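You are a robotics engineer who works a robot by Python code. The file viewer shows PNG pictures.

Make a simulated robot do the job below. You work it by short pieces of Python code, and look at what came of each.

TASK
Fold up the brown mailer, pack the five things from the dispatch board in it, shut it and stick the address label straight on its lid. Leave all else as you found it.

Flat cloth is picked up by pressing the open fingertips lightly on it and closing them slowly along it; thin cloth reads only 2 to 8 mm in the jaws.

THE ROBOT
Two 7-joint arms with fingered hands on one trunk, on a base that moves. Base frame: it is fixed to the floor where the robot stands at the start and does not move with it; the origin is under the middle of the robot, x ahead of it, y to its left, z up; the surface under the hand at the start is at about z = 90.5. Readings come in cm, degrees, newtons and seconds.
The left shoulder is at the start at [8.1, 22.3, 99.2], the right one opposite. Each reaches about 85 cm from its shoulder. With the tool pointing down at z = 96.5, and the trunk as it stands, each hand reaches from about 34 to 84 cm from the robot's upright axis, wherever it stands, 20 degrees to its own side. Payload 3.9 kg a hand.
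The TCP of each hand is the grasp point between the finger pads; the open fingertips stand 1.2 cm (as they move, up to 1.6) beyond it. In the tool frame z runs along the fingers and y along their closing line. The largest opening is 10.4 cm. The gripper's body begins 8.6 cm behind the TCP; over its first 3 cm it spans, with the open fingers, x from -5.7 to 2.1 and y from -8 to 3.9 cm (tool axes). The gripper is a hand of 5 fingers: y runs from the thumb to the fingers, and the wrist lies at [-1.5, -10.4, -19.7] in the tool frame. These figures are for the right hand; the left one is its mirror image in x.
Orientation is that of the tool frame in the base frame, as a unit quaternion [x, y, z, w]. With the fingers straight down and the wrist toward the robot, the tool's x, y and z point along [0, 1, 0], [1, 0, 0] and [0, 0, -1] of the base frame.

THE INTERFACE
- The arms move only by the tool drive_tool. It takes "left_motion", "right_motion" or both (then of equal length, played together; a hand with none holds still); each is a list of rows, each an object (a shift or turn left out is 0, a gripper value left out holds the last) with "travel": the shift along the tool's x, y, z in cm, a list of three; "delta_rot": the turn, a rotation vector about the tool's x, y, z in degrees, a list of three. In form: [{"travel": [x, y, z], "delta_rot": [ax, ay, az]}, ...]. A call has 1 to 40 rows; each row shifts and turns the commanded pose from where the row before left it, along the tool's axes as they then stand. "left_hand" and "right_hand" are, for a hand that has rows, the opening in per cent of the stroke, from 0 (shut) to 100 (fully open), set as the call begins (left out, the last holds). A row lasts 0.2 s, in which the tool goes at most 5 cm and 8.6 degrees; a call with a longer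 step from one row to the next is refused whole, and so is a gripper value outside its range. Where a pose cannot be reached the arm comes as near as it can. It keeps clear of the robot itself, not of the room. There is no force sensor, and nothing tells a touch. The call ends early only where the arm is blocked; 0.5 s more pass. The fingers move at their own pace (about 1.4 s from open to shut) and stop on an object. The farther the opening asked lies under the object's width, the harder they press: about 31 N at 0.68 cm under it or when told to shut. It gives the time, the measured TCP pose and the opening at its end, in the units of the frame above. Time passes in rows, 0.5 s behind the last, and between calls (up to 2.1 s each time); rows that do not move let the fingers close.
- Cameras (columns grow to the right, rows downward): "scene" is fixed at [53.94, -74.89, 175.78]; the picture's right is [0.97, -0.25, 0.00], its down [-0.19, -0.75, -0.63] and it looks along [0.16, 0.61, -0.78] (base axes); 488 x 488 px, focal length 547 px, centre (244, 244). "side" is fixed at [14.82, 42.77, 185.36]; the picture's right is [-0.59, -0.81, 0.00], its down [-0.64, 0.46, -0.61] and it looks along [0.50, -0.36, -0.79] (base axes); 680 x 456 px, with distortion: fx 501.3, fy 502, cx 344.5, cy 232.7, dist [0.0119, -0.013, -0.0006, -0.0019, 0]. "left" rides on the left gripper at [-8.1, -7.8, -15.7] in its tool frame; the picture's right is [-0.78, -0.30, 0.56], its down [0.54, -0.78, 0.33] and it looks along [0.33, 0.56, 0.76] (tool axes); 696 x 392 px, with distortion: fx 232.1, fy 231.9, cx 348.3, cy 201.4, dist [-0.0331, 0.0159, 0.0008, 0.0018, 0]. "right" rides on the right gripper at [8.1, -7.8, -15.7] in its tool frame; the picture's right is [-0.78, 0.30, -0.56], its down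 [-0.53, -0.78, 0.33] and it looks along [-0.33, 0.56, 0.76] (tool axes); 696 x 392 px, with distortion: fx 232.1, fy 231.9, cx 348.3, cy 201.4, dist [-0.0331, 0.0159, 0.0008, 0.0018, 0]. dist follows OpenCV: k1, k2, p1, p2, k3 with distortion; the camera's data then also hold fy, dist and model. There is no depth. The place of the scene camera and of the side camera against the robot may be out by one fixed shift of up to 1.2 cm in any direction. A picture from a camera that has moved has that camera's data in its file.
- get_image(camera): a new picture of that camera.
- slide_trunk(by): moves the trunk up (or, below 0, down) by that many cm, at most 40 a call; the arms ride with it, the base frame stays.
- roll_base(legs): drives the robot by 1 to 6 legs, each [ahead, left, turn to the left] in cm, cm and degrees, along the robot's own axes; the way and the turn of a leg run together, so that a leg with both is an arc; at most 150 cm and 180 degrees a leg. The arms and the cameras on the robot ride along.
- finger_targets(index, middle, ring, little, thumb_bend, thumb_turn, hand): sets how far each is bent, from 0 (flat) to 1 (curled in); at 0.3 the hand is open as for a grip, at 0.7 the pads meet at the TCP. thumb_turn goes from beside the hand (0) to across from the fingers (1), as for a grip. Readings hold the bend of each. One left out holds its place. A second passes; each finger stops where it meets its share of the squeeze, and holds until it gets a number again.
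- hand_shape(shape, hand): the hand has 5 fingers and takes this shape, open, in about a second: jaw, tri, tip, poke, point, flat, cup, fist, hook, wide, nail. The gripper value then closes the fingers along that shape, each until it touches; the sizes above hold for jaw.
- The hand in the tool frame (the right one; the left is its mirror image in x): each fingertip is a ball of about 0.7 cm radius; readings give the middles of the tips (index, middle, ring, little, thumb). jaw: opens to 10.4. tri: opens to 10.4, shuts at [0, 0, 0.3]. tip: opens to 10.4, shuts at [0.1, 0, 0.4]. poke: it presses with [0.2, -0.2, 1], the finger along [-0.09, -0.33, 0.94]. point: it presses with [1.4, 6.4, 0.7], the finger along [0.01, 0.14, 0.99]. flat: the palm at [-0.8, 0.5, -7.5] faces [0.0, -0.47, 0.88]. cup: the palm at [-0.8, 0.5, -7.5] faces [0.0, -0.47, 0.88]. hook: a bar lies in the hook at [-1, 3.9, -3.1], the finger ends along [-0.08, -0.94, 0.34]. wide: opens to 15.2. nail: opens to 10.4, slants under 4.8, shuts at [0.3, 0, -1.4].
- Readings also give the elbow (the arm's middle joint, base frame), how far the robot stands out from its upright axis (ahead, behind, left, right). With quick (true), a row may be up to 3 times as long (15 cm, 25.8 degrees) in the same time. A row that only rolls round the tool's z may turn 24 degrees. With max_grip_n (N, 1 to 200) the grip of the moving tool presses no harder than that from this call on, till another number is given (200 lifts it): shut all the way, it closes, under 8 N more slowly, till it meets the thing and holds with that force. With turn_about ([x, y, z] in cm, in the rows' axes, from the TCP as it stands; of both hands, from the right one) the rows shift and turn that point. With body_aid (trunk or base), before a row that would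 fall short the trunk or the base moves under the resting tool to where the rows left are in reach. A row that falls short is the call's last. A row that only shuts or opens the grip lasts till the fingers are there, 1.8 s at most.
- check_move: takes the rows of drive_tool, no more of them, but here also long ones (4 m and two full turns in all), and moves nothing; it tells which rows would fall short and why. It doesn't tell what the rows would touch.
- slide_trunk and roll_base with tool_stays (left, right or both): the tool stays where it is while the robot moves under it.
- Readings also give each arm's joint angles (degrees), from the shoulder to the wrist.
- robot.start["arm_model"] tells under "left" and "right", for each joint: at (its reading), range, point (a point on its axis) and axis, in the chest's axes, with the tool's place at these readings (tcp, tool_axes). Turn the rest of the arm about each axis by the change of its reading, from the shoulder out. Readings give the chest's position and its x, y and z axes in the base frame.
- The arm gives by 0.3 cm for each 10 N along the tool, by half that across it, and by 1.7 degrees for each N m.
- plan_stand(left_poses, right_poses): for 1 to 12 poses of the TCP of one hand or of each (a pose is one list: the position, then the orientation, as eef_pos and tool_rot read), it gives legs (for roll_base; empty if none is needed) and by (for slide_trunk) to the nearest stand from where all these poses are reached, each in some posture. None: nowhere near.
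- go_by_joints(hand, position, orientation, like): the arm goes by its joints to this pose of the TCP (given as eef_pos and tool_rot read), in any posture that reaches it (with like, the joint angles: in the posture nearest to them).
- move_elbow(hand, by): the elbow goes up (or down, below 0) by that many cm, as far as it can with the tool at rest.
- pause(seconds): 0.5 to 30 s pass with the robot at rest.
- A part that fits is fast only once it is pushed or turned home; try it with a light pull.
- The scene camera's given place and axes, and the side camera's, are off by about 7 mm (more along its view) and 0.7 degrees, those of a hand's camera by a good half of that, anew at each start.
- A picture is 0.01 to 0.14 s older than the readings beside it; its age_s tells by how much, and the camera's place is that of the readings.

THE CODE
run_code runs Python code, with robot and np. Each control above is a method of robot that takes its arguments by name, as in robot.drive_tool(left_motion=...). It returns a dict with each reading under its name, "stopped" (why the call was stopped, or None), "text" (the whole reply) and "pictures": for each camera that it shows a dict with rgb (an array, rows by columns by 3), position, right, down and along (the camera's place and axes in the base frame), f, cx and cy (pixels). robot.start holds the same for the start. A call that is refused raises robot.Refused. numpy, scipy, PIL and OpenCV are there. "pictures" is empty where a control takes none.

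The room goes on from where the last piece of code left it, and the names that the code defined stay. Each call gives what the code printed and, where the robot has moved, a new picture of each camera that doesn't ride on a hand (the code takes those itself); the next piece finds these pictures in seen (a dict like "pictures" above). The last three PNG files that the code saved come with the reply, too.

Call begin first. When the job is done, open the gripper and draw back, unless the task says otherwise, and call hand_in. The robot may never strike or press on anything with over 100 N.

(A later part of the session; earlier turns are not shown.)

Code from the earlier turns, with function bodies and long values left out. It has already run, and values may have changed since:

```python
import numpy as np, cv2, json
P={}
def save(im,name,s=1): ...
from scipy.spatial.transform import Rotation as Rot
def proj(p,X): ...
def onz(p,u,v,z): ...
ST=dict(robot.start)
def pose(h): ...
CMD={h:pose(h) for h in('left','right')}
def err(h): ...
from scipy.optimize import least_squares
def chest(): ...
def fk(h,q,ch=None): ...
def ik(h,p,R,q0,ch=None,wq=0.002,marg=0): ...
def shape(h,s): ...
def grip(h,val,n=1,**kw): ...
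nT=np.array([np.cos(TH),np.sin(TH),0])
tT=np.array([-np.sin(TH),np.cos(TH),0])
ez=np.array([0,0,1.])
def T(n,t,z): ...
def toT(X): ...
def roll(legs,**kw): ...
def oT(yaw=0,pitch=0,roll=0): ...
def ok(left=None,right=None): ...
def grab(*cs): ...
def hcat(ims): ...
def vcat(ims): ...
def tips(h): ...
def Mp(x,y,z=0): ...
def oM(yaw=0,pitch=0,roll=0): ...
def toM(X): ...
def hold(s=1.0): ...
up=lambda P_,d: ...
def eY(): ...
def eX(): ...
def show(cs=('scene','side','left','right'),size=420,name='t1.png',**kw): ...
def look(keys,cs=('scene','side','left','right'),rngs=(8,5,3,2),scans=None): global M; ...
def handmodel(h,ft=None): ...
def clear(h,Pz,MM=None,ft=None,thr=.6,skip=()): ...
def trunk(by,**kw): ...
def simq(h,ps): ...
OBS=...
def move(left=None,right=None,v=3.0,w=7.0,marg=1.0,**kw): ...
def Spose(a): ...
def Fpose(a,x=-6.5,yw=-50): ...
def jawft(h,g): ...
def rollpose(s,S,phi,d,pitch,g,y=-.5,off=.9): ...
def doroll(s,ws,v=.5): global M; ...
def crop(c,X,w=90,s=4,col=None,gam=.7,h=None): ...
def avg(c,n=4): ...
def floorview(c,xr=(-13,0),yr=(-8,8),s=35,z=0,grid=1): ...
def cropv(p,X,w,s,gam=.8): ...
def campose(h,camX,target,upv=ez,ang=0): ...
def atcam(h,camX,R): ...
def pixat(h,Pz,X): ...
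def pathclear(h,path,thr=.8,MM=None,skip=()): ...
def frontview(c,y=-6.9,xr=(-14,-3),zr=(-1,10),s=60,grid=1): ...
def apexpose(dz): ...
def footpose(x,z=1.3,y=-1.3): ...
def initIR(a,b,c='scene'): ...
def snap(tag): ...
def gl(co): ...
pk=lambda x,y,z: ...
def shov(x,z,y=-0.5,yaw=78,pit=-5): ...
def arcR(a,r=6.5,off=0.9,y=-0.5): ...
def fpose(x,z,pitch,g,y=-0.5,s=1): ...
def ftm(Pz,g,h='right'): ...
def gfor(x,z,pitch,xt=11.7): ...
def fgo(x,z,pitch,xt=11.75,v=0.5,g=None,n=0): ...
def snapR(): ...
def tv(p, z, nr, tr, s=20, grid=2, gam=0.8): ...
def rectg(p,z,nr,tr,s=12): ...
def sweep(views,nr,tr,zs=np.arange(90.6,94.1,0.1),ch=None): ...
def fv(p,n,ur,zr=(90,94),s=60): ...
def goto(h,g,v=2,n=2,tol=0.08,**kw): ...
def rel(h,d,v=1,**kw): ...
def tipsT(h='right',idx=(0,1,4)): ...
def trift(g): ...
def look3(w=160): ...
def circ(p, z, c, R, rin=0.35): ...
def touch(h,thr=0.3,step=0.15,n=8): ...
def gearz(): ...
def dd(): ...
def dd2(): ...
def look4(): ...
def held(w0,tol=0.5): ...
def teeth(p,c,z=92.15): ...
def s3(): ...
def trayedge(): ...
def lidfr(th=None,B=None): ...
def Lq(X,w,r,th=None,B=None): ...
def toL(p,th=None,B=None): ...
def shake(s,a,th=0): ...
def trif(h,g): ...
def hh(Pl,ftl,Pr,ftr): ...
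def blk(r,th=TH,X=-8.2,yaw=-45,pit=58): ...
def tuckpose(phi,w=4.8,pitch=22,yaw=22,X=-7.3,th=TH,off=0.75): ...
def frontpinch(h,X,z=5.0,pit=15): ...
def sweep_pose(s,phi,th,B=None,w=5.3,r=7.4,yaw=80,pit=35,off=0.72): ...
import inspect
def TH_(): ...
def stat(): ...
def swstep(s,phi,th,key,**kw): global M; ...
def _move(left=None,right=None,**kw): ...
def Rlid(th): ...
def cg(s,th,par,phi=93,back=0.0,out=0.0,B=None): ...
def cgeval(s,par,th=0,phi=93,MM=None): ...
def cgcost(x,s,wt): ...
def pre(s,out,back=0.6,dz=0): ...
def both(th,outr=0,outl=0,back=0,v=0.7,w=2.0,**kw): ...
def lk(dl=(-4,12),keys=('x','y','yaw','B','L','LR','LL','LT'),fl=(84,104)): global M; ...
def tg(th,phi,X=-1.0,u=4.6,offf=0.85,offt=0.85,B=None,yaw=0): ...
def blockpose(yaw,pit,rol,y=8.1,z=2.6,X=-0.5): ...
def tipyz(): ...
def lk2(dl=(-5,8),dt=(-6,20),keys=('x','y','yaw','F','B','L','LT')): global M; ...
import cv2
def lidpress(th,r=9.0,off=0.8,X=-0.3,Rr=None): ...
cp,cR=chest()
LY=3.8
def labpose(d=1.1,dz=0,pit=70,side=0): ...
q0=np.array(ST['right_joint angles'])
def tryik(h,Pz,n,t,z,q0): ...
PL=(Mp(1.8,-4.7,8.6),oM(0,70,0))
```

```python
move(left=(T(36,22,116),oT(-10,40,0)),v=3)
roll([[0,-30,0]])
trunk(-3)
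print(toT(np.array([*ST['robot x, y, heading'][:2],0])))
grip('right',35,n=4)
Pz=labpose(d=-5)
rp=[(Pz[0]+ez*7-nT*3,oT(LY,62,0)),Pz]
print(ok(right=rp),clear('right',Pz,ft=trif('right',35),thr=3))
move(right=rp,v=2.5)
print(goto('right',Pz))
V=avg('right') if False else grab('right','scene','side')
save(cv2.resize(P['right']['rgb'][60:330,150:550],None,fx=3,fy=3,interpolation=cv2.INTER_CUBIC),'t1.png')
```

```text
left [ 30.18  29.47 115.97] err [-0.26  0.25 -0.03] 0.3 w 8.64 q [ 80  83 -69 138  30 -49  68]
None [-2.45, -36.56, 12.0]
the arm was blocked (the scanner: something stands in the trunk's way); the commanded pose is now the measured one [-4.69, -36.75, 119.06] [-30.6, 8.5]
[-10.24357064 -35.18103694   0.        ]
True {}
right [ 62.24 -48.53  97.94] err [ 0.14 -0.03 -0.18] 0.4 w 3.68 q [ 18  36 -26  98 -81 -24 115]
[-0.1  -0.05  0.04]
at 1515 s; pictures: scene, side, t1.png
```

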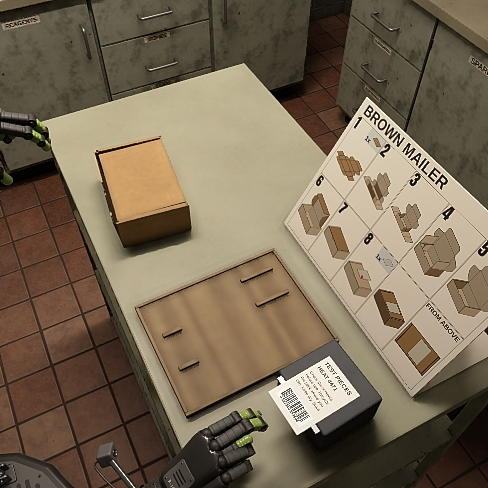

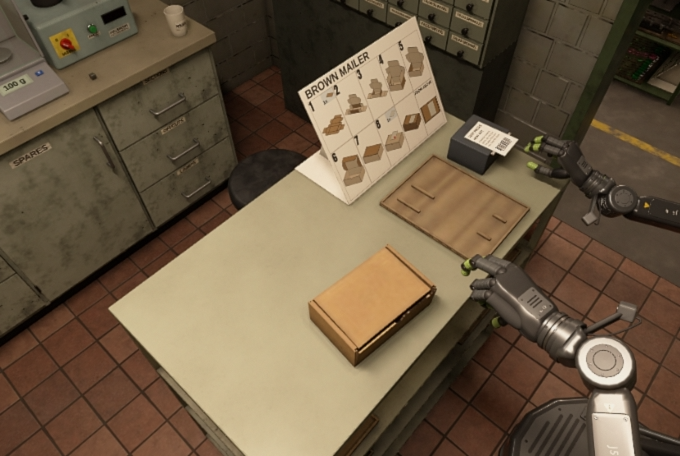

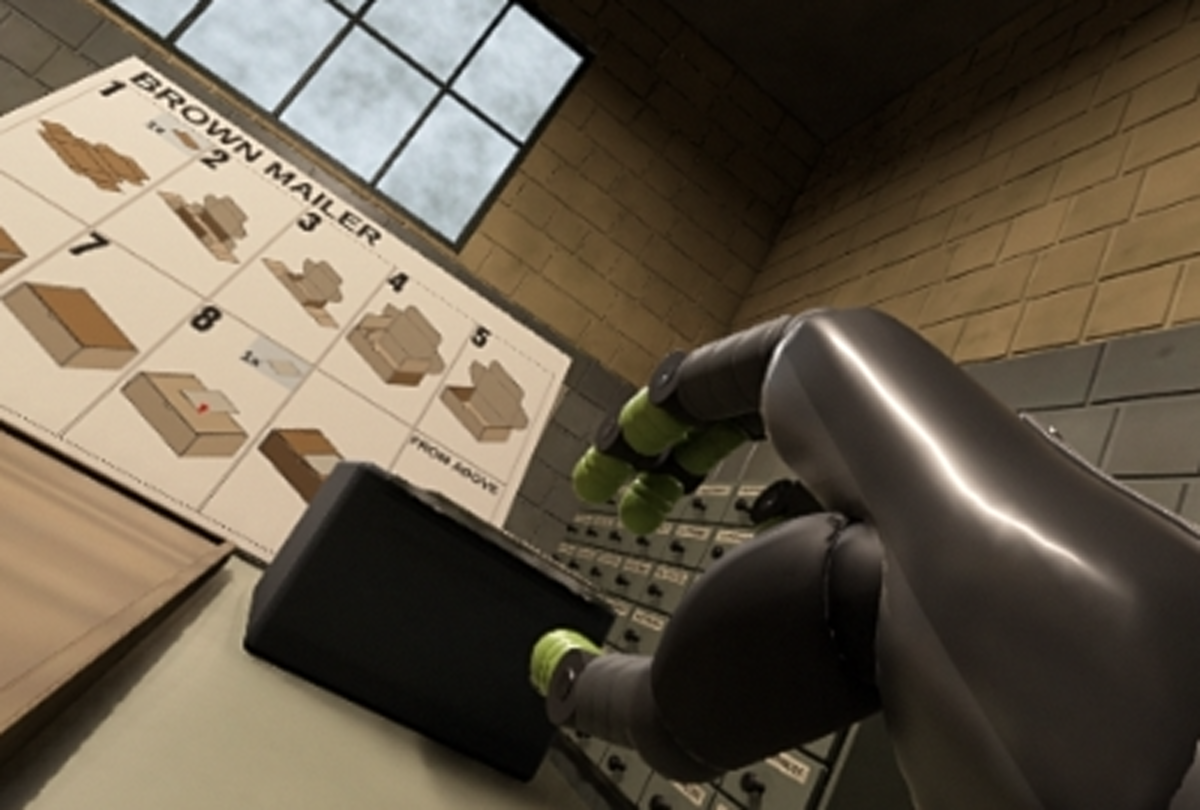

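```python
avg('right',4); avg('scene',4)
LC=np.array([T(55.3,-56.55,98),T(55.8,-64.15,98),T(67.2,-63.4,98),T(66.75,-55.75,98)])
def ov(p,box,s,pts,gam=0.6,extra=None):
    x0,y0,x1,y1=box
    im=(255*(p['rgb'][y0:y1,x0:x1]/255.)**gam).astype(np.uint8); im=cv2.resize(im,None,fx=s,fy=s,interpolation=cv2.INTER_CUBIC)
    for q_ in proj(p,pts): cv2.circle(im,(int((q_[0]-x0)*s),int((q_[1]-y0)*s)),4,(255,0,0),1)
    if extra is not None:
        for q_ in proj(p,extra): cv2.circle(im,(int((q_[0]-x0)*s),int((q_[1]-y0)*s)),4,(0,255,255),1)
    return im
save(hcat([ov(P['right'],(240,180,390,310),6,LC,extra=tips('right')[[0,1,4]]),ov(P['scene'],(220,340,380,470),6,LC,gam=1,extra=tips('right')[[0,1,4]])]),'t1.png')
print(toT(P['right']['position']),toT(tips('right')).round(2))
```

```text
[ 32.5055245  -53.63818679  96.45593931] [[ 51.28 -59.77 100.37]
 [ 51.44 -61.5  100.39]
 [ 44.81 -63.51  99.46]
 [ 44.25 -64.85  99.49]
 [ 49.56 -60.78  95.59]]
at 1515 s; pictures: t1.png
```

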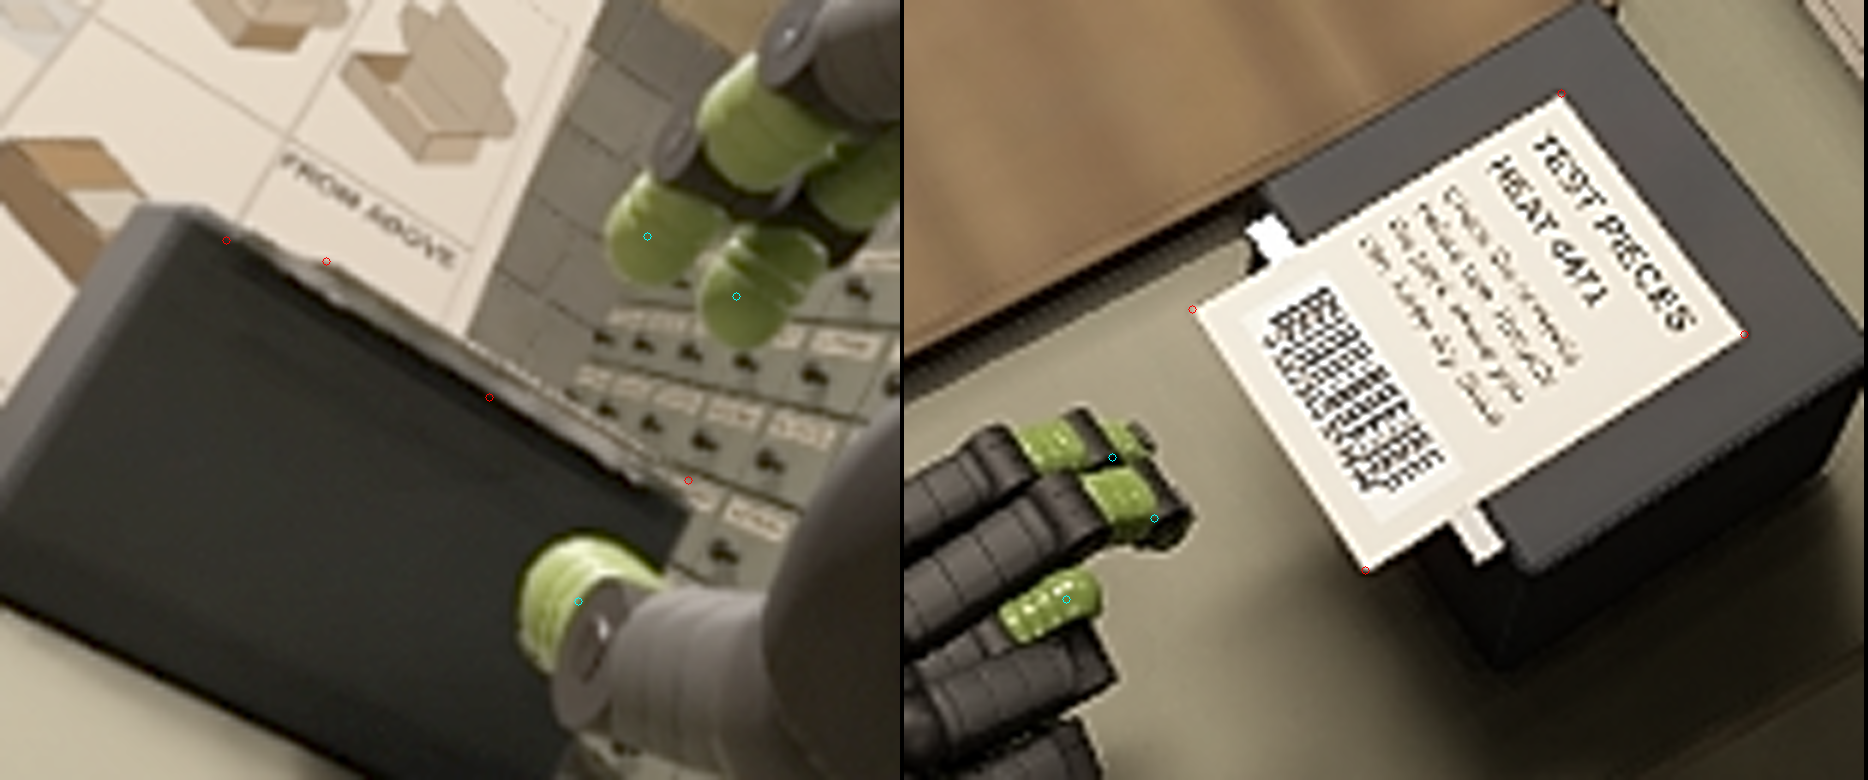

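```python
Pz=labpose(d=1.1,dz=0.05,side=0.15)
move(right=labpose(d=-1,dz=0.05,side=0.15),v=1.5,quiet=True)
print(goto('right',Pz,v=0.8))
print(toT(tips('right')).round(2))
avg('right',2); a=ov(P['right'],(270,170,420,300),5,LC)
grip('right',0,n=8,max_grip_n=8); hold(1.5)
print(ST['right_width'],ST['right_fingertips'],toT(tips('right')).round(2),err('right'))
avg('right',2); avg('scene',2)
save(hcat([a,ov(P['right'],(270,170,420,300),5,LC)]),'t1.png')
save(ov(P['scene'],(220,330,390,470),5,LC,gam=1),'t2.png')
```

```text
[ 0.1   0.03 -0.05]
[[ 57.57 -59.17 100.33]
 [ 57.73 -60.91 100.35]
 [ 51.09 -62.9   99.43]
 [ 50.52 -64.24  99.47]
 [ 55.85 -60.19  95.55]]
0.06 [[0.86, 0.56, 0.27], [-0.87, 0.65, 0.41], [-2.5, -0.44, -6.58], [-3.76, -0.54, -7.15], [-0.02, -0.73, 0.24]] [[ 56.93 -59.36  98.64]
 [ 57.21 -61.07  98.69]
 [ 50.39 -63.17 100.06]
 [ 49.91 -64.46 100.17]
 [ 56.52 -60.27  97.44]] (array([ 0.21, -0.24, -0.02]), 0.4)
at 1523 s; pictures: scene, side, t1.png, t2.png
```

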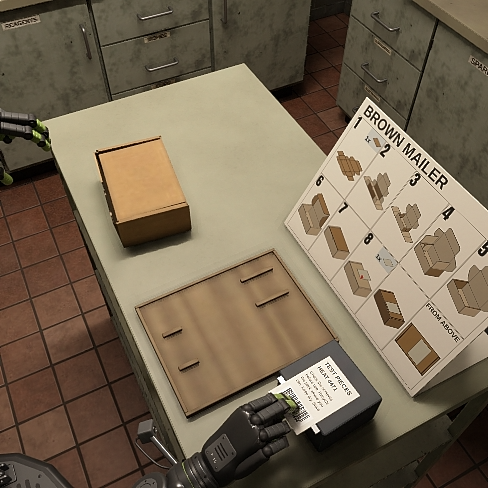

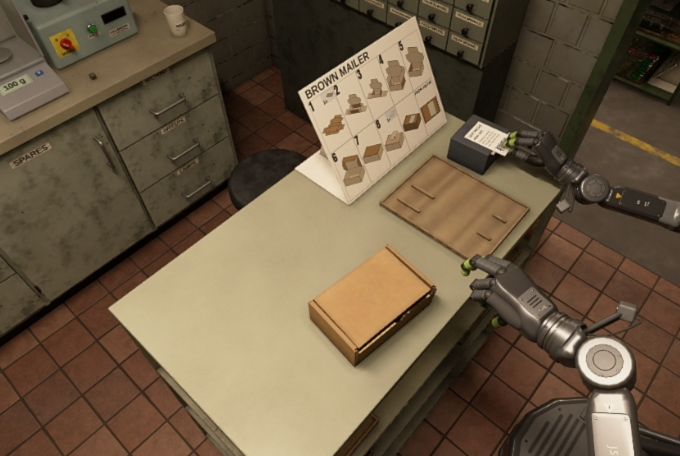

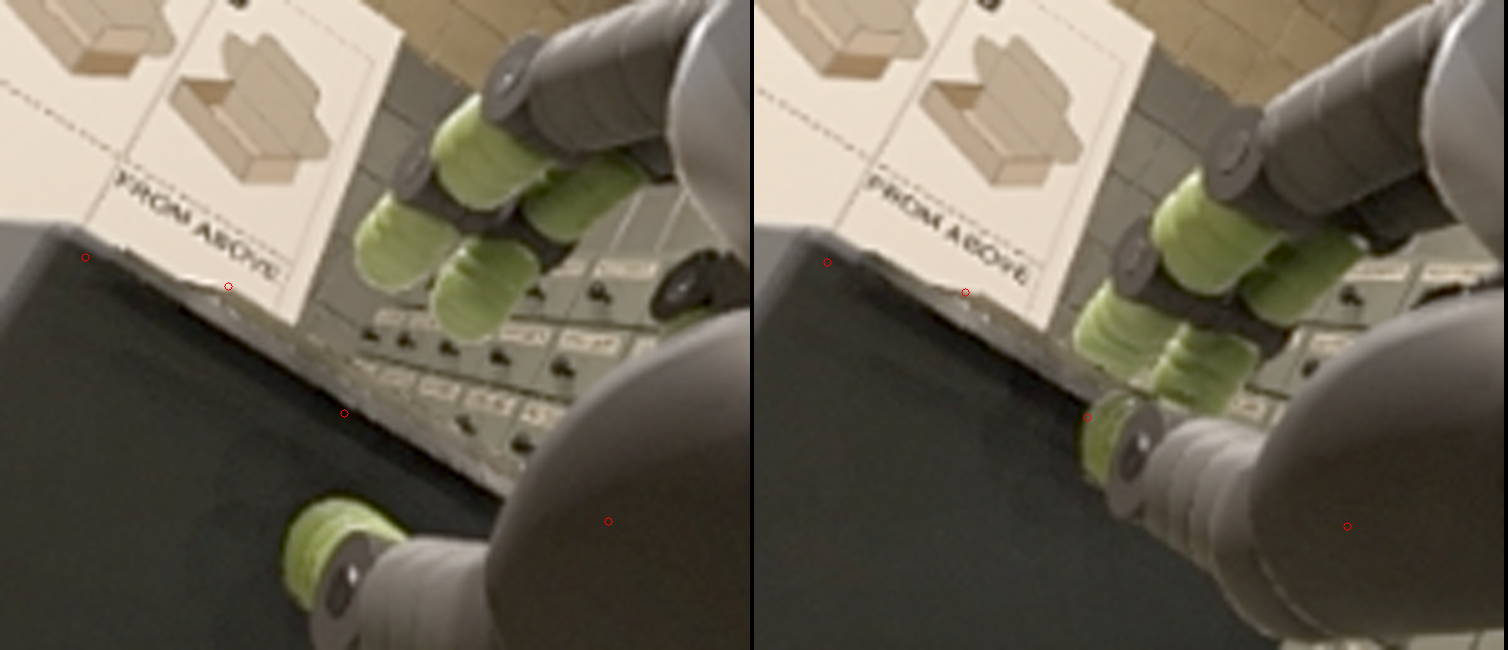

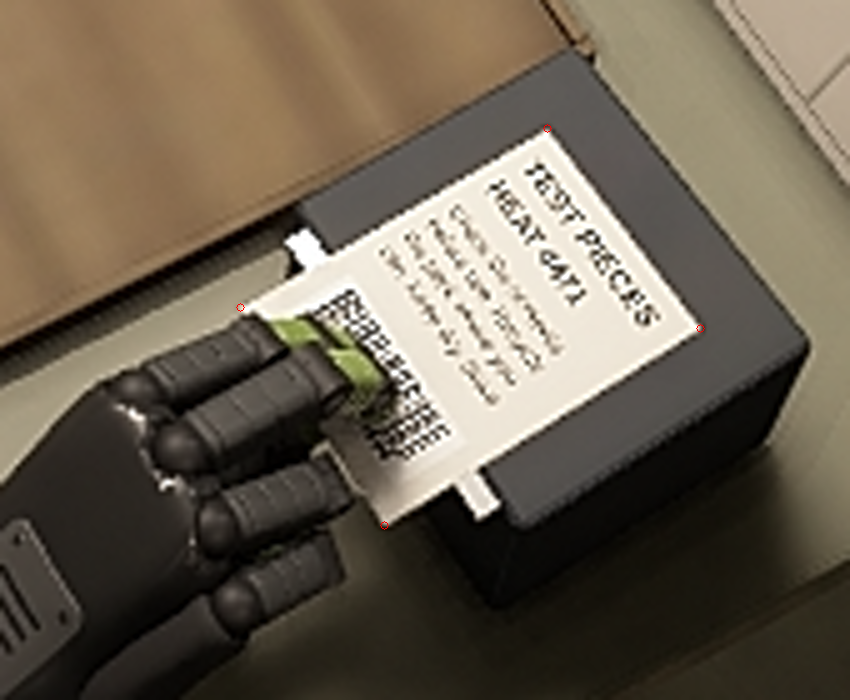

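```python
rel('right',ez*1.0+nT*0.05,v=0.25)
grab('right','scene','side'); a=ov(P['right'],(250,170,420,310),4,LC); b=ov(P['scene'],(220,330,390,470),4,LC,gam=1)
print(ST['right_width'],err('right'))
rel('right',ez*2.0+nT*0.3,v=0.3)
grab('right','scene','side'); a2=ov(P['right'],(250,170,420,310),4,LC); b2=ov(P['scene'],(220,330,390,470),4,LC,gam=1)
print(ST['right_width'],err('right'),ST['right_fingertips'])
save(vcat([hcat([a,b]),hcat([a2,b2])]),'t1.png')
```

```text
0.06 (array([ 0.02, -0.12, -0.12]), 0.4)
0.09 (array([ 0.03, -0.14, -0.22]), 0.4) [[0.9, 0.7, 0.35], [-0.94, 0.45, 0.41], [-2.5, -0.44, -6.58], [-3.76, -0.54, -7.15], [0.08, -0.57, 0.2]]
at 1526 s; pictures: scene, side, t1.png
```

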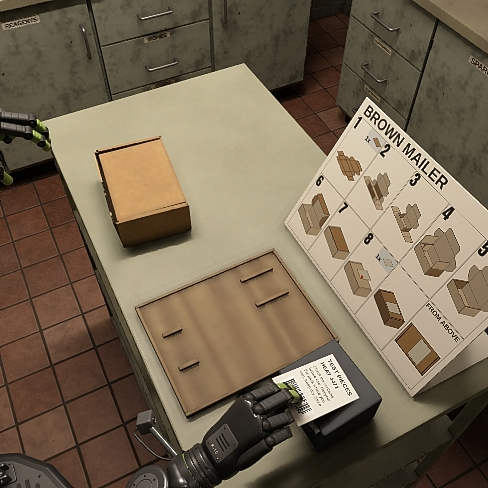

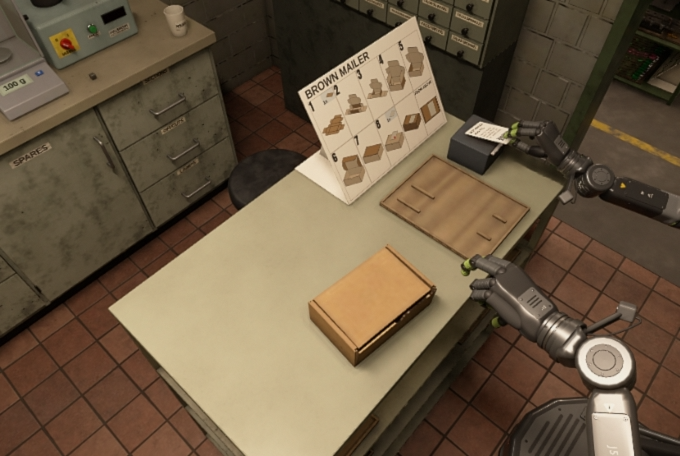

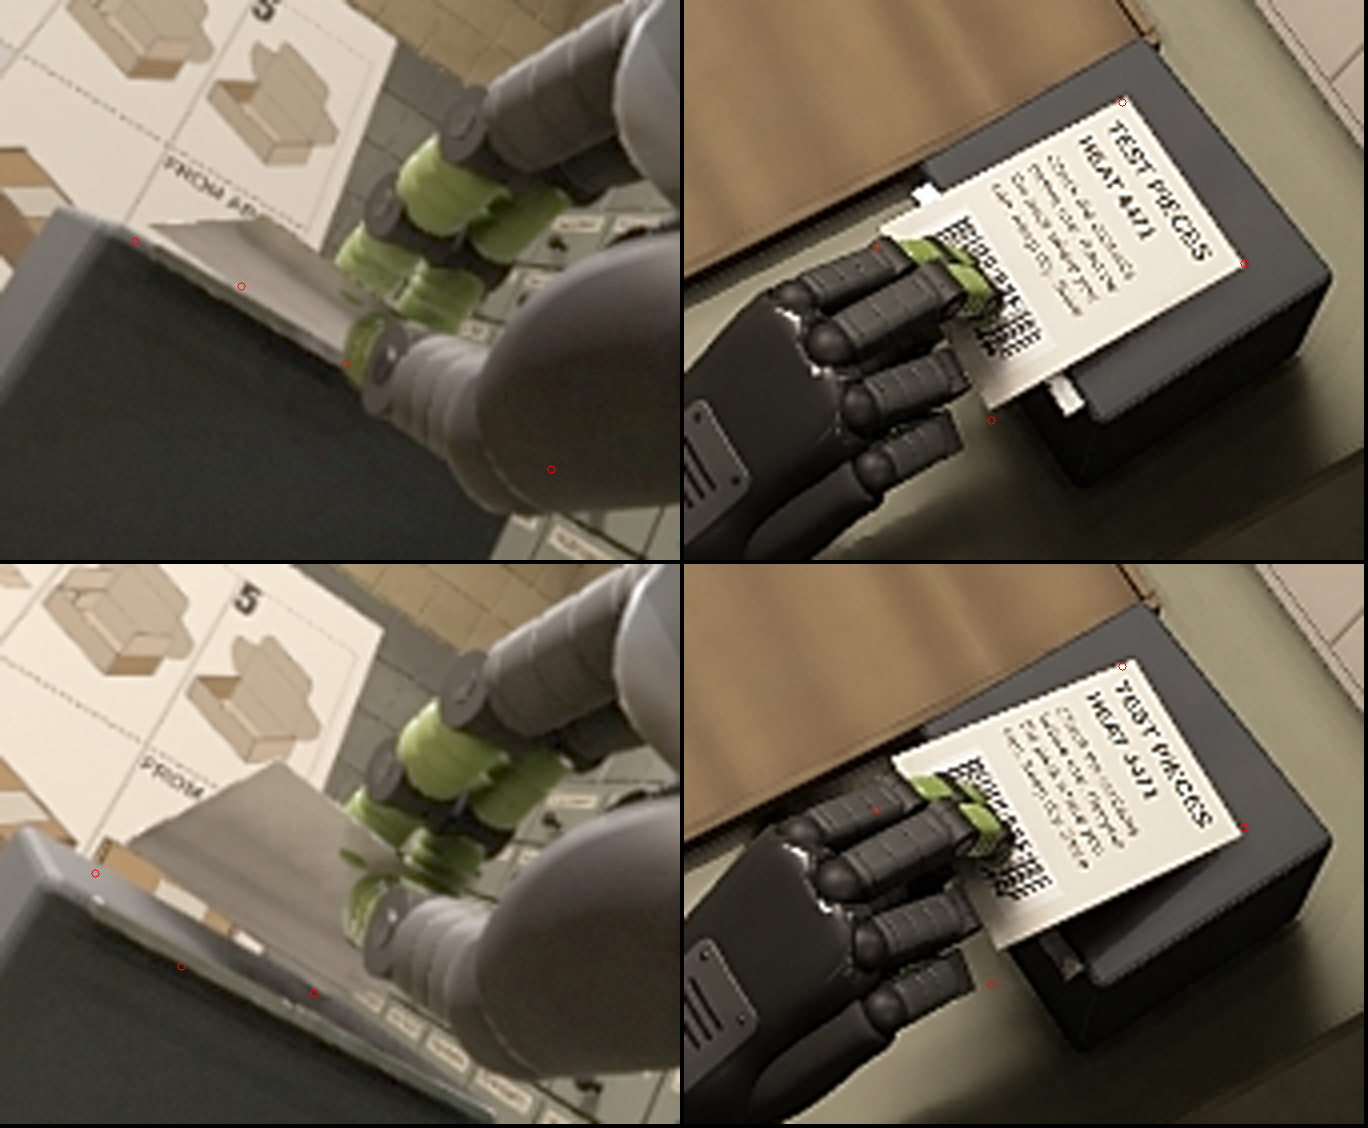

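```python
rel('right',ez*5.0,v=0.6); hold(1.0)
for c in ('right','scene','side','left'): avg(c,3)
print(ST['right_width'],err('right'),ST['right_fingertips'])
tp=tips('right')[[0,1,4]]
def around(c,X,half,s,pts=None,gam=0.8):
    u,v=proj(P[c],X[None])[0].astype(int); H_,W_=P[c]['rgb'].shape[:2]
    x0=int(np.clip(u-half,0,W_-2*half)); y0=int(np.clip(v-half,0,H_-2*half))
    return ov(P[c],(x0,y0,x0+2*half,y0+2*half),s,pts if pts is not None else X[None],gam=gam),(x0,y0)
ctr=pose('right')[0]+nT*4-ez*1.5
ims=[];
for c,half,s in (('right',80,4),('scene',64,5),('side',40,8),('left',32,10)):
    im,o=around(c,ctr,half,s,tp,gam=0.7 if c=='right' else 1); ims.append(im); print(c,o,s)
save(vcat([hcat(ims[:2]),hcat(ims[2:])]),'t1.png')
```

```text
0.01 (array([ 0.16, -0.2 , -0.08]), 0.3) [[0.83, 0.64, 0.41], [-0.94, 0.45, 0.41], [-2.5, -0.44, -6.58], [-3.76, -0.54, -7.15], [0.03, -0.57, 0.3]]
right (247, 178) 4
scene (253, 312) 5
side (459, 77) 8
left (616, 0) 10
at 1529 s; pictures: scene, side, t1.png
```

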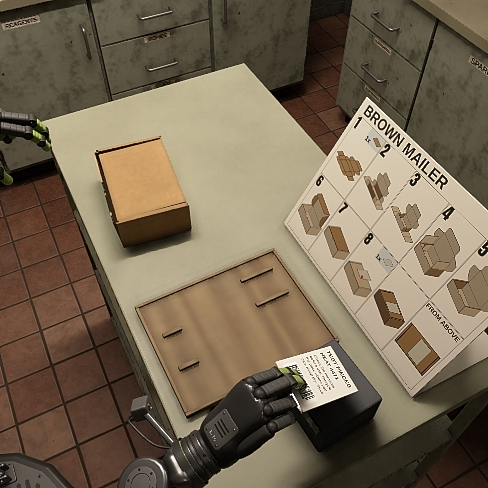

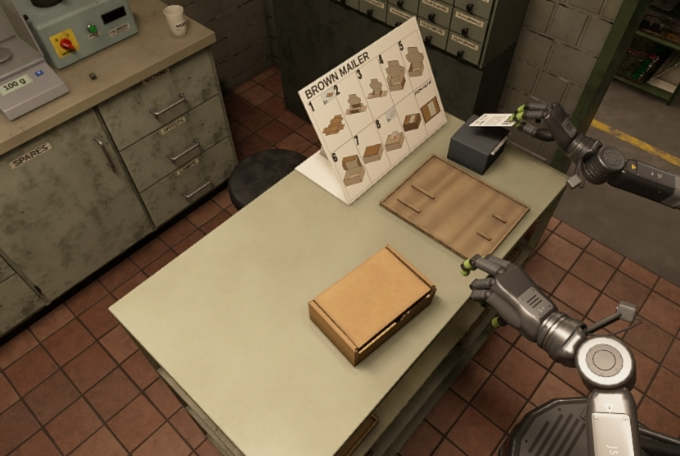

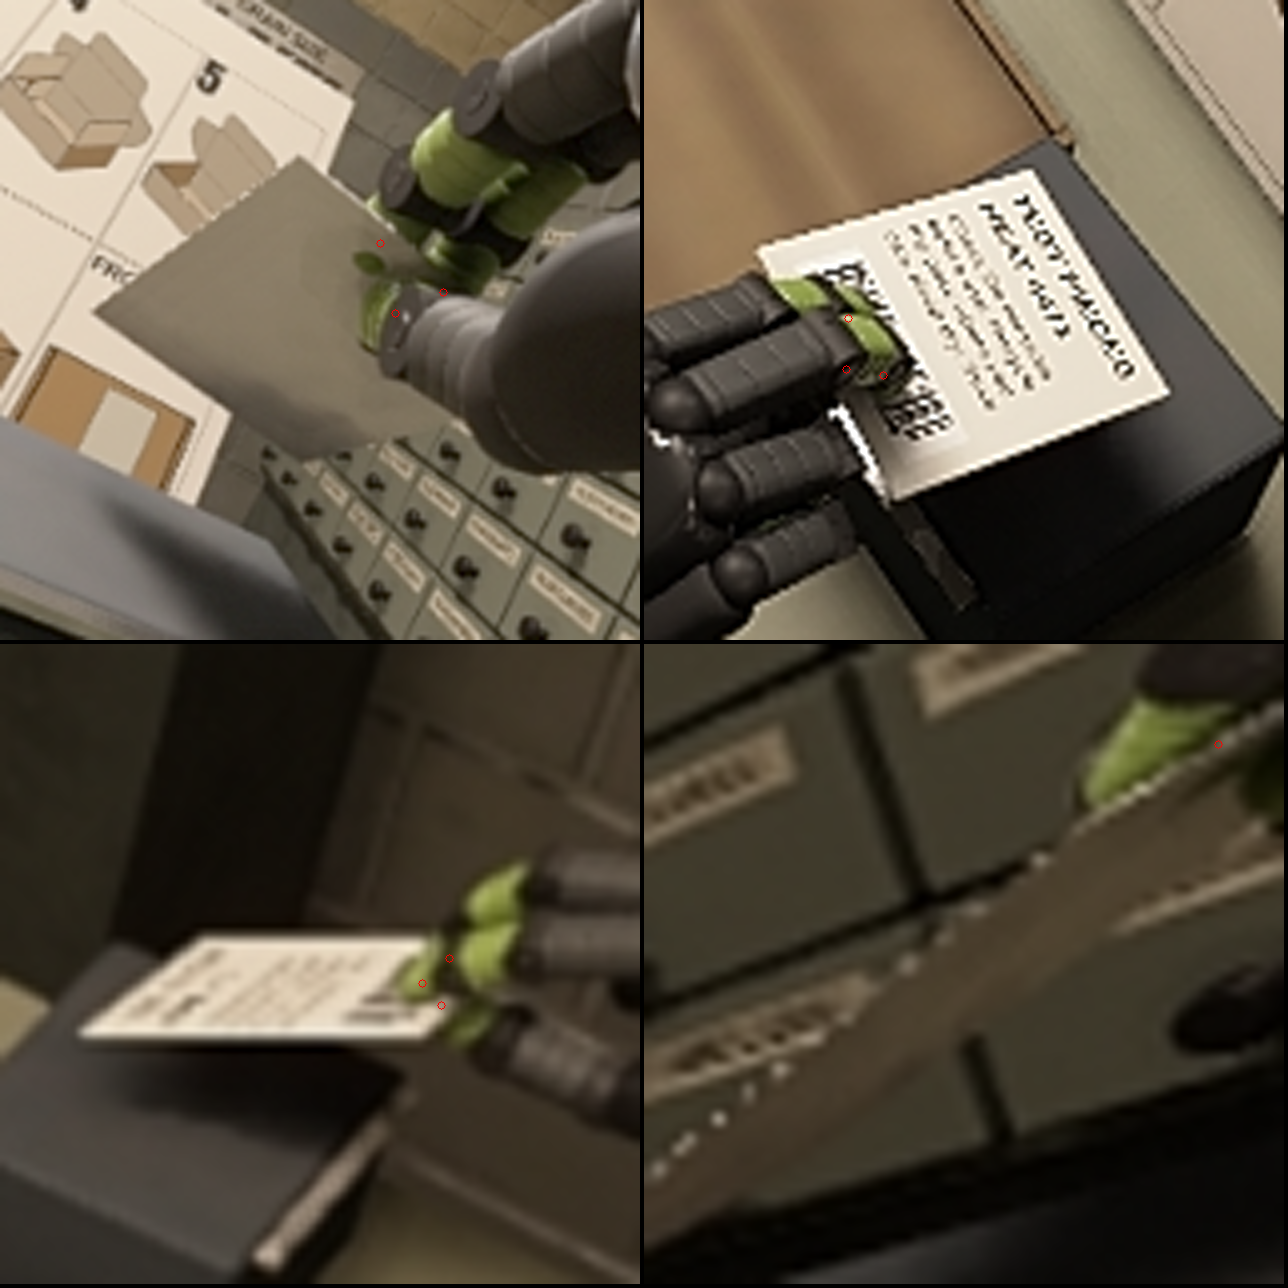

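```python
LW,LL_=7.6,11.45
# label frame: x right, y far, z up ; corners NL,NR,FR,FL
LCo=np.array([[-LW/2,-LL_/2,0],[LW/2,-LL_/2,0],[LW/2,LL_/2,0],[-LW/2,LL_/2,0]])
obs=[('right',0,(247+300/4,178+155/4)),('right',3,(247+94/4,178+314/4)),('right',2,(247+298/4,178+463/4)),
     ('scene',0,(253+113/5,312+245/5)),('scene',3,(253+387/5,312+169/5)),('scene',2,(253+527/5,312+393/5)),('scene',1,(253+249/5,312+501/5)),
     ('side',3,(459+80/8,77+392/8)),('side',2,(459+203/8,77+293/8)),('side',0,(459+420/8,77+395/8))]
Rt=Rot.from_matrix(np.array([-tT,nT,ez]).T)
def fitlab(obs,p0,R0_,shift=True):
    cams=sorted({o[0] for o in obs if o[0] in('scene','side')})
    def f(x):
        Rr=R0_*Rot.from_rotvec(x[3:6]); X=p0+x[:3]+Rr.apply(LCo); r=[]
        for c,i,uv in obs:
            sh=x[6:9] if c in cams else 0
            r+=list(proj(P[c],X[i][None]+sh)[0]-uv)
        return np.r_[r,x[6:9]*2]
    s=least_squares(f,np.zeros(9)); print('res',s.fun.round(1),'shift',s.x[6:].round(2))
    return p0+s.x[:3],R0_*Rot.from_rotvec(s.x[3:6])
pL,RL=fitlab(obs,ctr,Rt)
print(toT(pL+RL.apply(LCo)).round(2),(Rt.inv()*RL).as_euler('ZXY',degrees=True))
pp,RR=pose('right'); LH=(RR.inv().apply(pL-pp),RR.inv()*RL)
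print('tips in label frame',RL.inv().apply(tips('right')-pL).round(2))
```

```text
res [ 0.   0.2 -0.6 -0.5  0.6  0.1 -0.2  0.4  0.2  0.1 -0.3  0.2  0.2 -0.6
 -0.1 -0.4  0.   0.6 -0.1 -0.4 -0.4  0.1  0.1] shift [-0.18  0.07  0.06]
[[ 56.22 -56.64 107.07]
 [ 56.18 -64.18 106.13]
 [ 66.35 -63.59 100.92]
 [ 66.4  -56.05 101.86]] [  3.34583884 -27.07561974   8.01313377]
tips in label frame [[ -1.08  -4.6    0.43]
 [  0.7   -4.57   0.51]
 [  2.53 -11.39  -0.96]
 [  3.81 -11.94  -0.94]
 [ -0.11  -4.56  -0.65]]
at 1529 s; pictures: none, as the robot has not moved
```

```python
move(right=(CMD['right'][0]+ez*4-nT*6,CMD['right'][1]),v=1.0)
print(toT(pose('right')[0]),toT(pose('left')[0]))
roll([[2,43,0]])
print(toT(np.array([*ST['robot x, y, heading'][:2],0])),toT(pose('right')[0]),ST['right_width'],ST['right_joint angles'],toT(np.array(ST['right_elbow'])))
def labnow():
    pp,RR=pose('right'); return pp+RR.apply(LH[0]),RR*LH[1]
def labshow(name='t1.png',cs=(('right',90,3.5),('scene',45,7),('side',45,7),('left',90,3.5)),pl=None):
    pL,RL=pl or labnow(); X=pL+RL.apply(LCo); ims=[]
    for c,half,s in cs:
        im,o=around(c,pL,half,s,X,gam=0.7 if c in('right',) else 1); ims.append(im)
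    save(vcat([hcat(ims[:2]),hcat(ims[2:])]),name)
for c in ('right','scene','side','left'): avg(c,2)
labshow()
```

```text
right [ 62.57 -47.77 109.96] err [ 0.14 -0.09 -0.27] 0.4 w 0.02 q [ 33  47 -34 110 -40 -34  87]
[ 50.85247788 -60.09162416 109.96      ] [ 36.1040338   -9.25879818 114.47      ]
None [-9.64, 4.76, 12.3]
[-8.39298061  6.7190086   0.        ] [ 52.76811031 -18.17516257 110.02      ] 0.0 [32.5, 46.7, -34.2, 109.6, -40.5, -33.6, 87.1] [  7.1313629  -38.48922139 100.18      ]
at 1534 s; pictures: scene, side, t1.png
```

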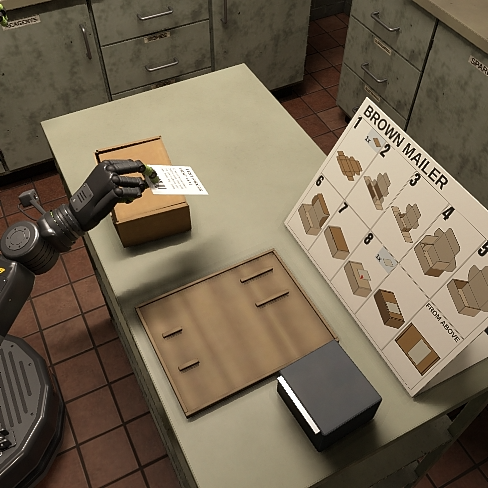

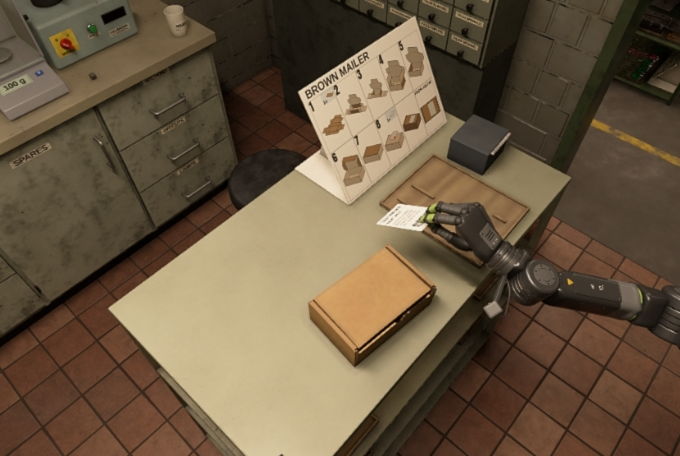

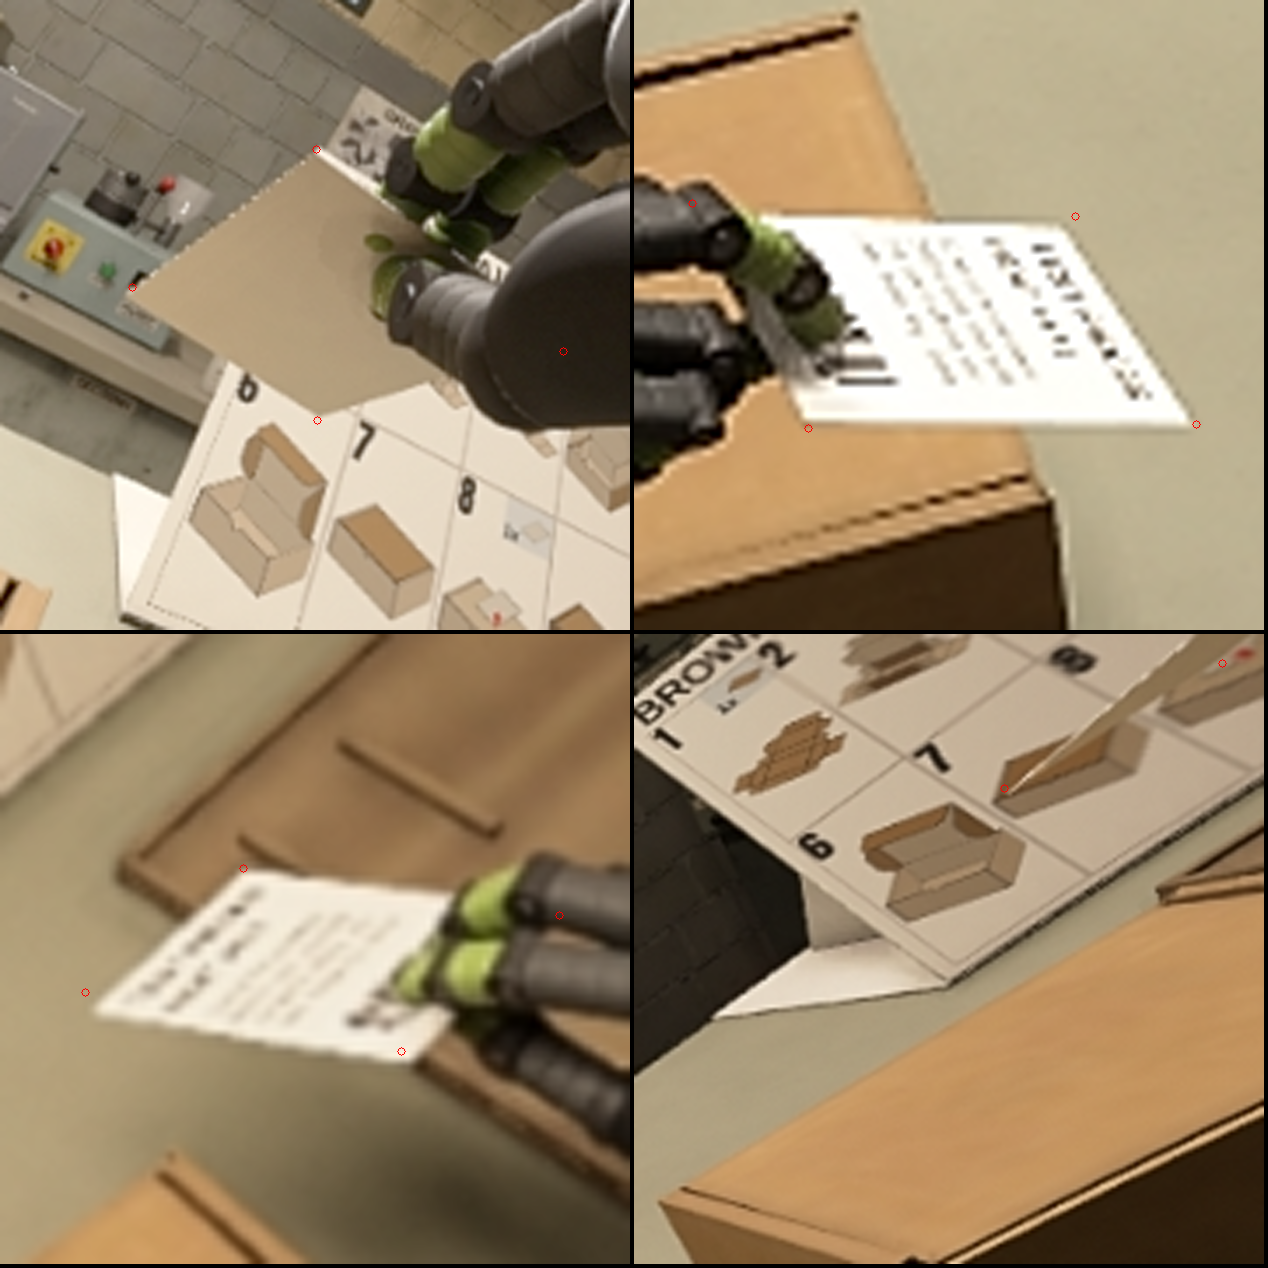

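```python
from scipy.ndimage import map_coordinates
def occl(p,X):
    # is the line from the camera to X blocked by a hand?
    o=np.array(p['position']); m=np.zeros(len(X),bool)
    for h in ('left','right'):
        C,r,nm=handmodel(h); C=pose(h)[0]+pose(h)[1].apply(C)
        keep=np.linalg.norm(C-o,axis=1)>r+2.5; C=C[keep]; r=r[keep]
        d=X-o; L_=np.linalg.norm(d,axis=1); d=d/L_[:,None]
        t_=(C-o)@d.T; perp=np.sqrt(np.maximum(((C-o)**2).sum(1)[:,None]-t_**2,0))
        m|=((perp<r[:,None]+0.45)&(t_>0)&(t_<L_[None]+0.5)).any(0)
    return m
def labfit(pl,cs=('right','left','scene','side'),rngs=(5,3,2,2),quiet=False,flat=False):
    pL,RL=pl; G={c:cv2.GaussianBlur(P[c]['rgb'].astype(np.float32),(0,0),0.6) for c in cs}
    ts=np.linspace(.06,.94,18); Q=np.concatenate([LCo[i]+(LCo[(i+1)%4]-LCo[i])*ts[:,None] for i in range(4)])
    Dq=np.concatenate([np.tile((LCo[(i+1)%4]-LCo[i])/50,(len(ts),1)) for i in range(4)])
    for rg in rngs:
        O=[]
        for c in cs:
            X=pL+RL.apply(Q); uv=proj(P[c],X); d=proj(P[c],X+RL.apply(Dq))-uv; d/=np.linalg.norm(d,axis=1)[:,None]; n_=np.c_[-d[:,1],d[:,0]]
            H_,W_=G[c].shape[:2]; vis=~occl(P[c],X)&(uv[:,0]>8)&(uv[:,0]<W_-8)&(uv[:,1]>8)&(uv[:,1]<H_-8)
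            ss=np.arange(-rg-.5,rg+.51,.25); S=uv[:,None]+ss[None,:,None]*n_[:,None]
            I=np.stack([map_coordinates(G[c][...,k],[S[...,1]-.5,S[...,0]-.5],order=1,mode='nearest') for k in range(3)],-1)
            g=np.linalg.norm(I[:,4:]-I[:,:-4],axis=2); j=g.argmax(1); vis&=(g.max(1)>14)&(j>0)&(j<g.shape[1]-1)
            O.append((c,Q[vis],(uv+ss[2:-2][j][:,None]*n_)[vis],n_[vis]))
        def f(x):
            Rr=RL*Rot.from_rotvec(x[3:6]); r=[((proj(P[c],pL+x[:3]+Rr.apply(q_))-u)*n_).sum(1) for c,q_,u,n_ in O if len(q_)]
            return np.concatenate(r+[x[:3]*.3,x[3:]*2])
        s=least_squares(f,np.zeros(6),loss='cauchy',f_scale=0.7); pL=pL+s.x[:3]; RL=RL*Rot.from_rotvec(s.x[3:6])
    if not quiet:
        Rb=Rot.from_matrix(np.array([eX(),eY(),ez]).T)
        print('lab',{c:len(q_) for c,q_,_,_ in O},'med',round(float(np.median(abs(s.fun))),2),'ypr',(Rb.inv()*RL).as_euler('ZXY',degrees=True).round(1),'corners',toM(pL+RL.apply(LCo)).round(2).tolist())
    return pL,RL
def labupd(**kw):
    global LH
    for c in ('right','scene','side','left'): avg(c,2)
    pL,RL=labfit(labnow(),**kw); pp,RR=pose('right'); LH=(RR.inv().apply(pL-pp),RR.inv()*RL)
labupd()
XL,YF=1.8,5.8
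def zlid(y): return 7.3+0.15-(6.85-y)*np.tan(np.radians(TH_()-90))
def labtarget(dz,tilt,X=XL,Y=YF):
    Rb=Rot.from_matrix(np.array([eX(),eY(),ez]).T); RL=Rb*Rot.from_euler('x',-tilt,degrees=True)
    return Mp(X,Y,zlid(Y)+dz)-RL.apply([0,LL_/2,0]),RL
def handfor(pl):
    RR=pl[1]*LH[1].inv(); return (pl[0]-RR.apply(LH[0]),RR)
Pz=handfor(labtarget(3,25))
print(toM(Pz[0]).round(1),ok(right=[up(Pz,3),Pz,handfor(labtarget(0,25))]),clear('right',handfor(labtarget(0,25)),thr=2))
move(right=[up(Pz,3),Pz],v=1.5,w=3)
shape('left','poke'); print(ST['left_fingertips'])
ftK=np.array(ST['left_fingertips'])
def poke(X,Y,z,yaw=-65,pit=15):
    Rr=oM(yaw,pit,0); return (Mp(X,Y,z)-Rr.apply(ftK[0]),Rr)
for yaw,pit in ((-65,15),(-50,10),(-75,25)):
    Pk=poke(1.8,4.8,8.7,yaw,pit); print(yaw,pit,clear('left',Pk,ft=ftK,thr=2),hh(Pk,ftK,handfor(labtarget(0,25)),None),ok(left=[up(Pk,8),Pk]))
```

```text
lab {'right': 52, 'left': 22, 'scene': 58, 'side': 53} med 0.25 ypr [ 11.4 -28.1   4.8] corners [[10.34, -1.21, 20.04], [17.82, -0.01, 19.49], [15.83, 9.89, 14.09], [8.35, 8.69, 14.65]]
[ 1.7 -3.7 14.7] True {'F': ('thumb1', 1.9)}
right [ 50.56   5.3  105.58] err [ 0.01 -0.02  0.03] 0.2 w 0.0 q [ 32  25 -47 108 -61 -54  77]
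[[-0.26, 0.4, 0.37], [0.96, -0.36, -4.27], [2.55, -0.69, -4.92], [3.84, -0.77, -5.71], [-1.14, 0.03, -3.78]]
left hand would fall short: row 1, 2 (row 1: the arm is stretched; short by 2.2 cm and 3.0 degrees; the last pose is in reach with the trunk moved by -15.0 cm; with body_aid the robot looks for a place from which the rows are in reach)
-65 15 {'B': ('idx2', 1.8), 'L': ('idx2', 0.6)} (3.0, 'thumb1', 'idx2') False
left hand would fall short: row 1, 2 (row 1: the arm is stretched; short by 0.5 cm and 1.0 degrees; the last pose is in reach with the trunk moved by -5.0 cm; with body_aid the robot looks for a place from which the rows are in reach)
-50 10 {'B': ('idx2', 1.8), 'L': ('idx2', 0.6)} (2.1, 'thumb1', 'idx2') False
left hand would fall short: row 1, 2 (row 1: the arm is stretched; short by 3.1 cm and 5.0 degrees; the last pose is in reach with the trunk moved by -15.0 cm; with body_aid the robot looks for a place from which the rows are in reach)
-75 25 {'B': ('idx2', 1.8), 'L': ('idx2', 0.6)} (3.8, 'thumb1', 'idx2') False
at 1539 s; pictures: scene, side
```

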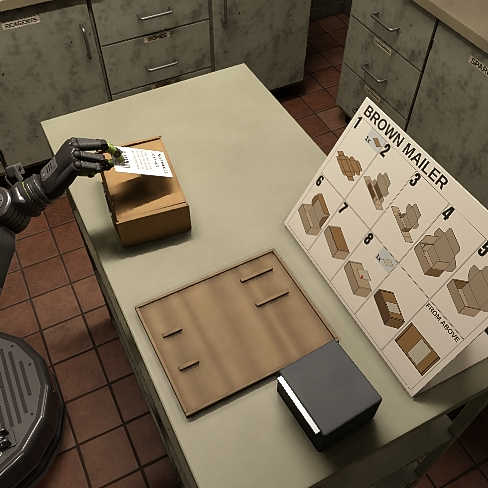

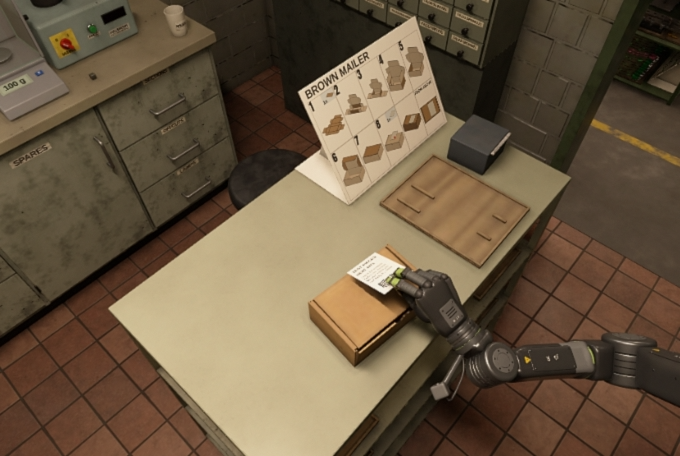

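```python
p0=pose('right')
roll([[7,-4,0]],tool_stays='right')
print(pose('right')[0]-p0[0],ST['right_joint angles'],toT(np.array(ST['right_elbow'])).round(),toT(pose('left')[0]).round(),ST['right_width'])
for yaw,pit in ((-65,15),(-75,25),(-70,30)):
    Pk=poke(1.8,4.8,8.7,yaw,pit); print(yaw,pit,hh(Pk,ftK,handfor(labtarget(0,25)),None),ok(left=[up(Pk,8),Pk]))
print(ok(right=[handfor(labtarget(0,25)),(handfor(labtarget(0,25))[0]-ez*3-eY()*8,p0[1])]))
```

```text
None [-2.03, 2.25, 12.3]
[-0.28 -0.11 -0.11] [25.4, 22.1, -51.6, 118.4, -65.9, -61.3, 69.6] [ 14. -30.  91.] [ 45.  29. 114.] 0.0
-65 15 (3.1, 'thumb1', 'idx2') True
-75 25 (4.0, 'thumb1', 'idx2') True
-70 30 (3.7, 'thumb1', 'idx2') True
True
at 1541 s; pictures: scene, side
```

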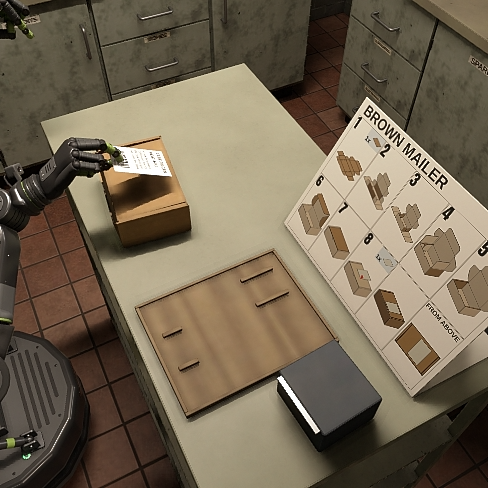

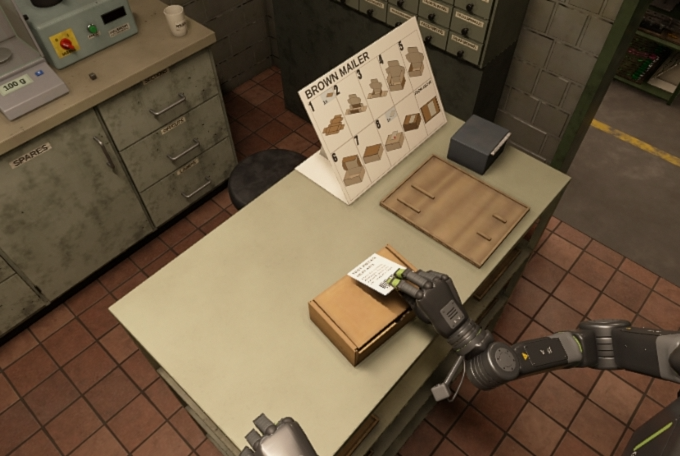

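```python
KY,KP=-72,22
lp=[poke(-16,2,19,-50,25),poke(-5,5,15,KY,KP)]
print(ok(left=lp)); move(left=lp,v=2.5)
look(['x','y','yaw','F','B','L'],rngs=(3,2))
labupd(); labshow(cs=(('right',90,3.5),('scene',45,7),('side',45,7),('left',105,3)))
show(name='t2.png')
```

```text
True
left [ 58.96  13.2  105.97] err [ 0.25 -0.12 -0.02] 0.3 w 0.0 q [ 81  13 -59  50 108 -65 -54]
fit 851 0.48 {'x': 54.13, 'y': 7.4, 'yaw': 5.1, 'F': 85.8, 'B': 91.6, 'L': 90.3}
lab {'right': 30, 'left': 53, 'scene': 58, 'side': 53} med 0.27 ypr [  1.8 -25.1   1.4] corners [[-1.67, -4.82, 15.28], [5.93, -4.66, 15.12], [5.59, 5.7, 10.26], [-2.0, 5.54, 10.42]]
at 1544 s; pictures: scene, side, t1.png, t2.png
```

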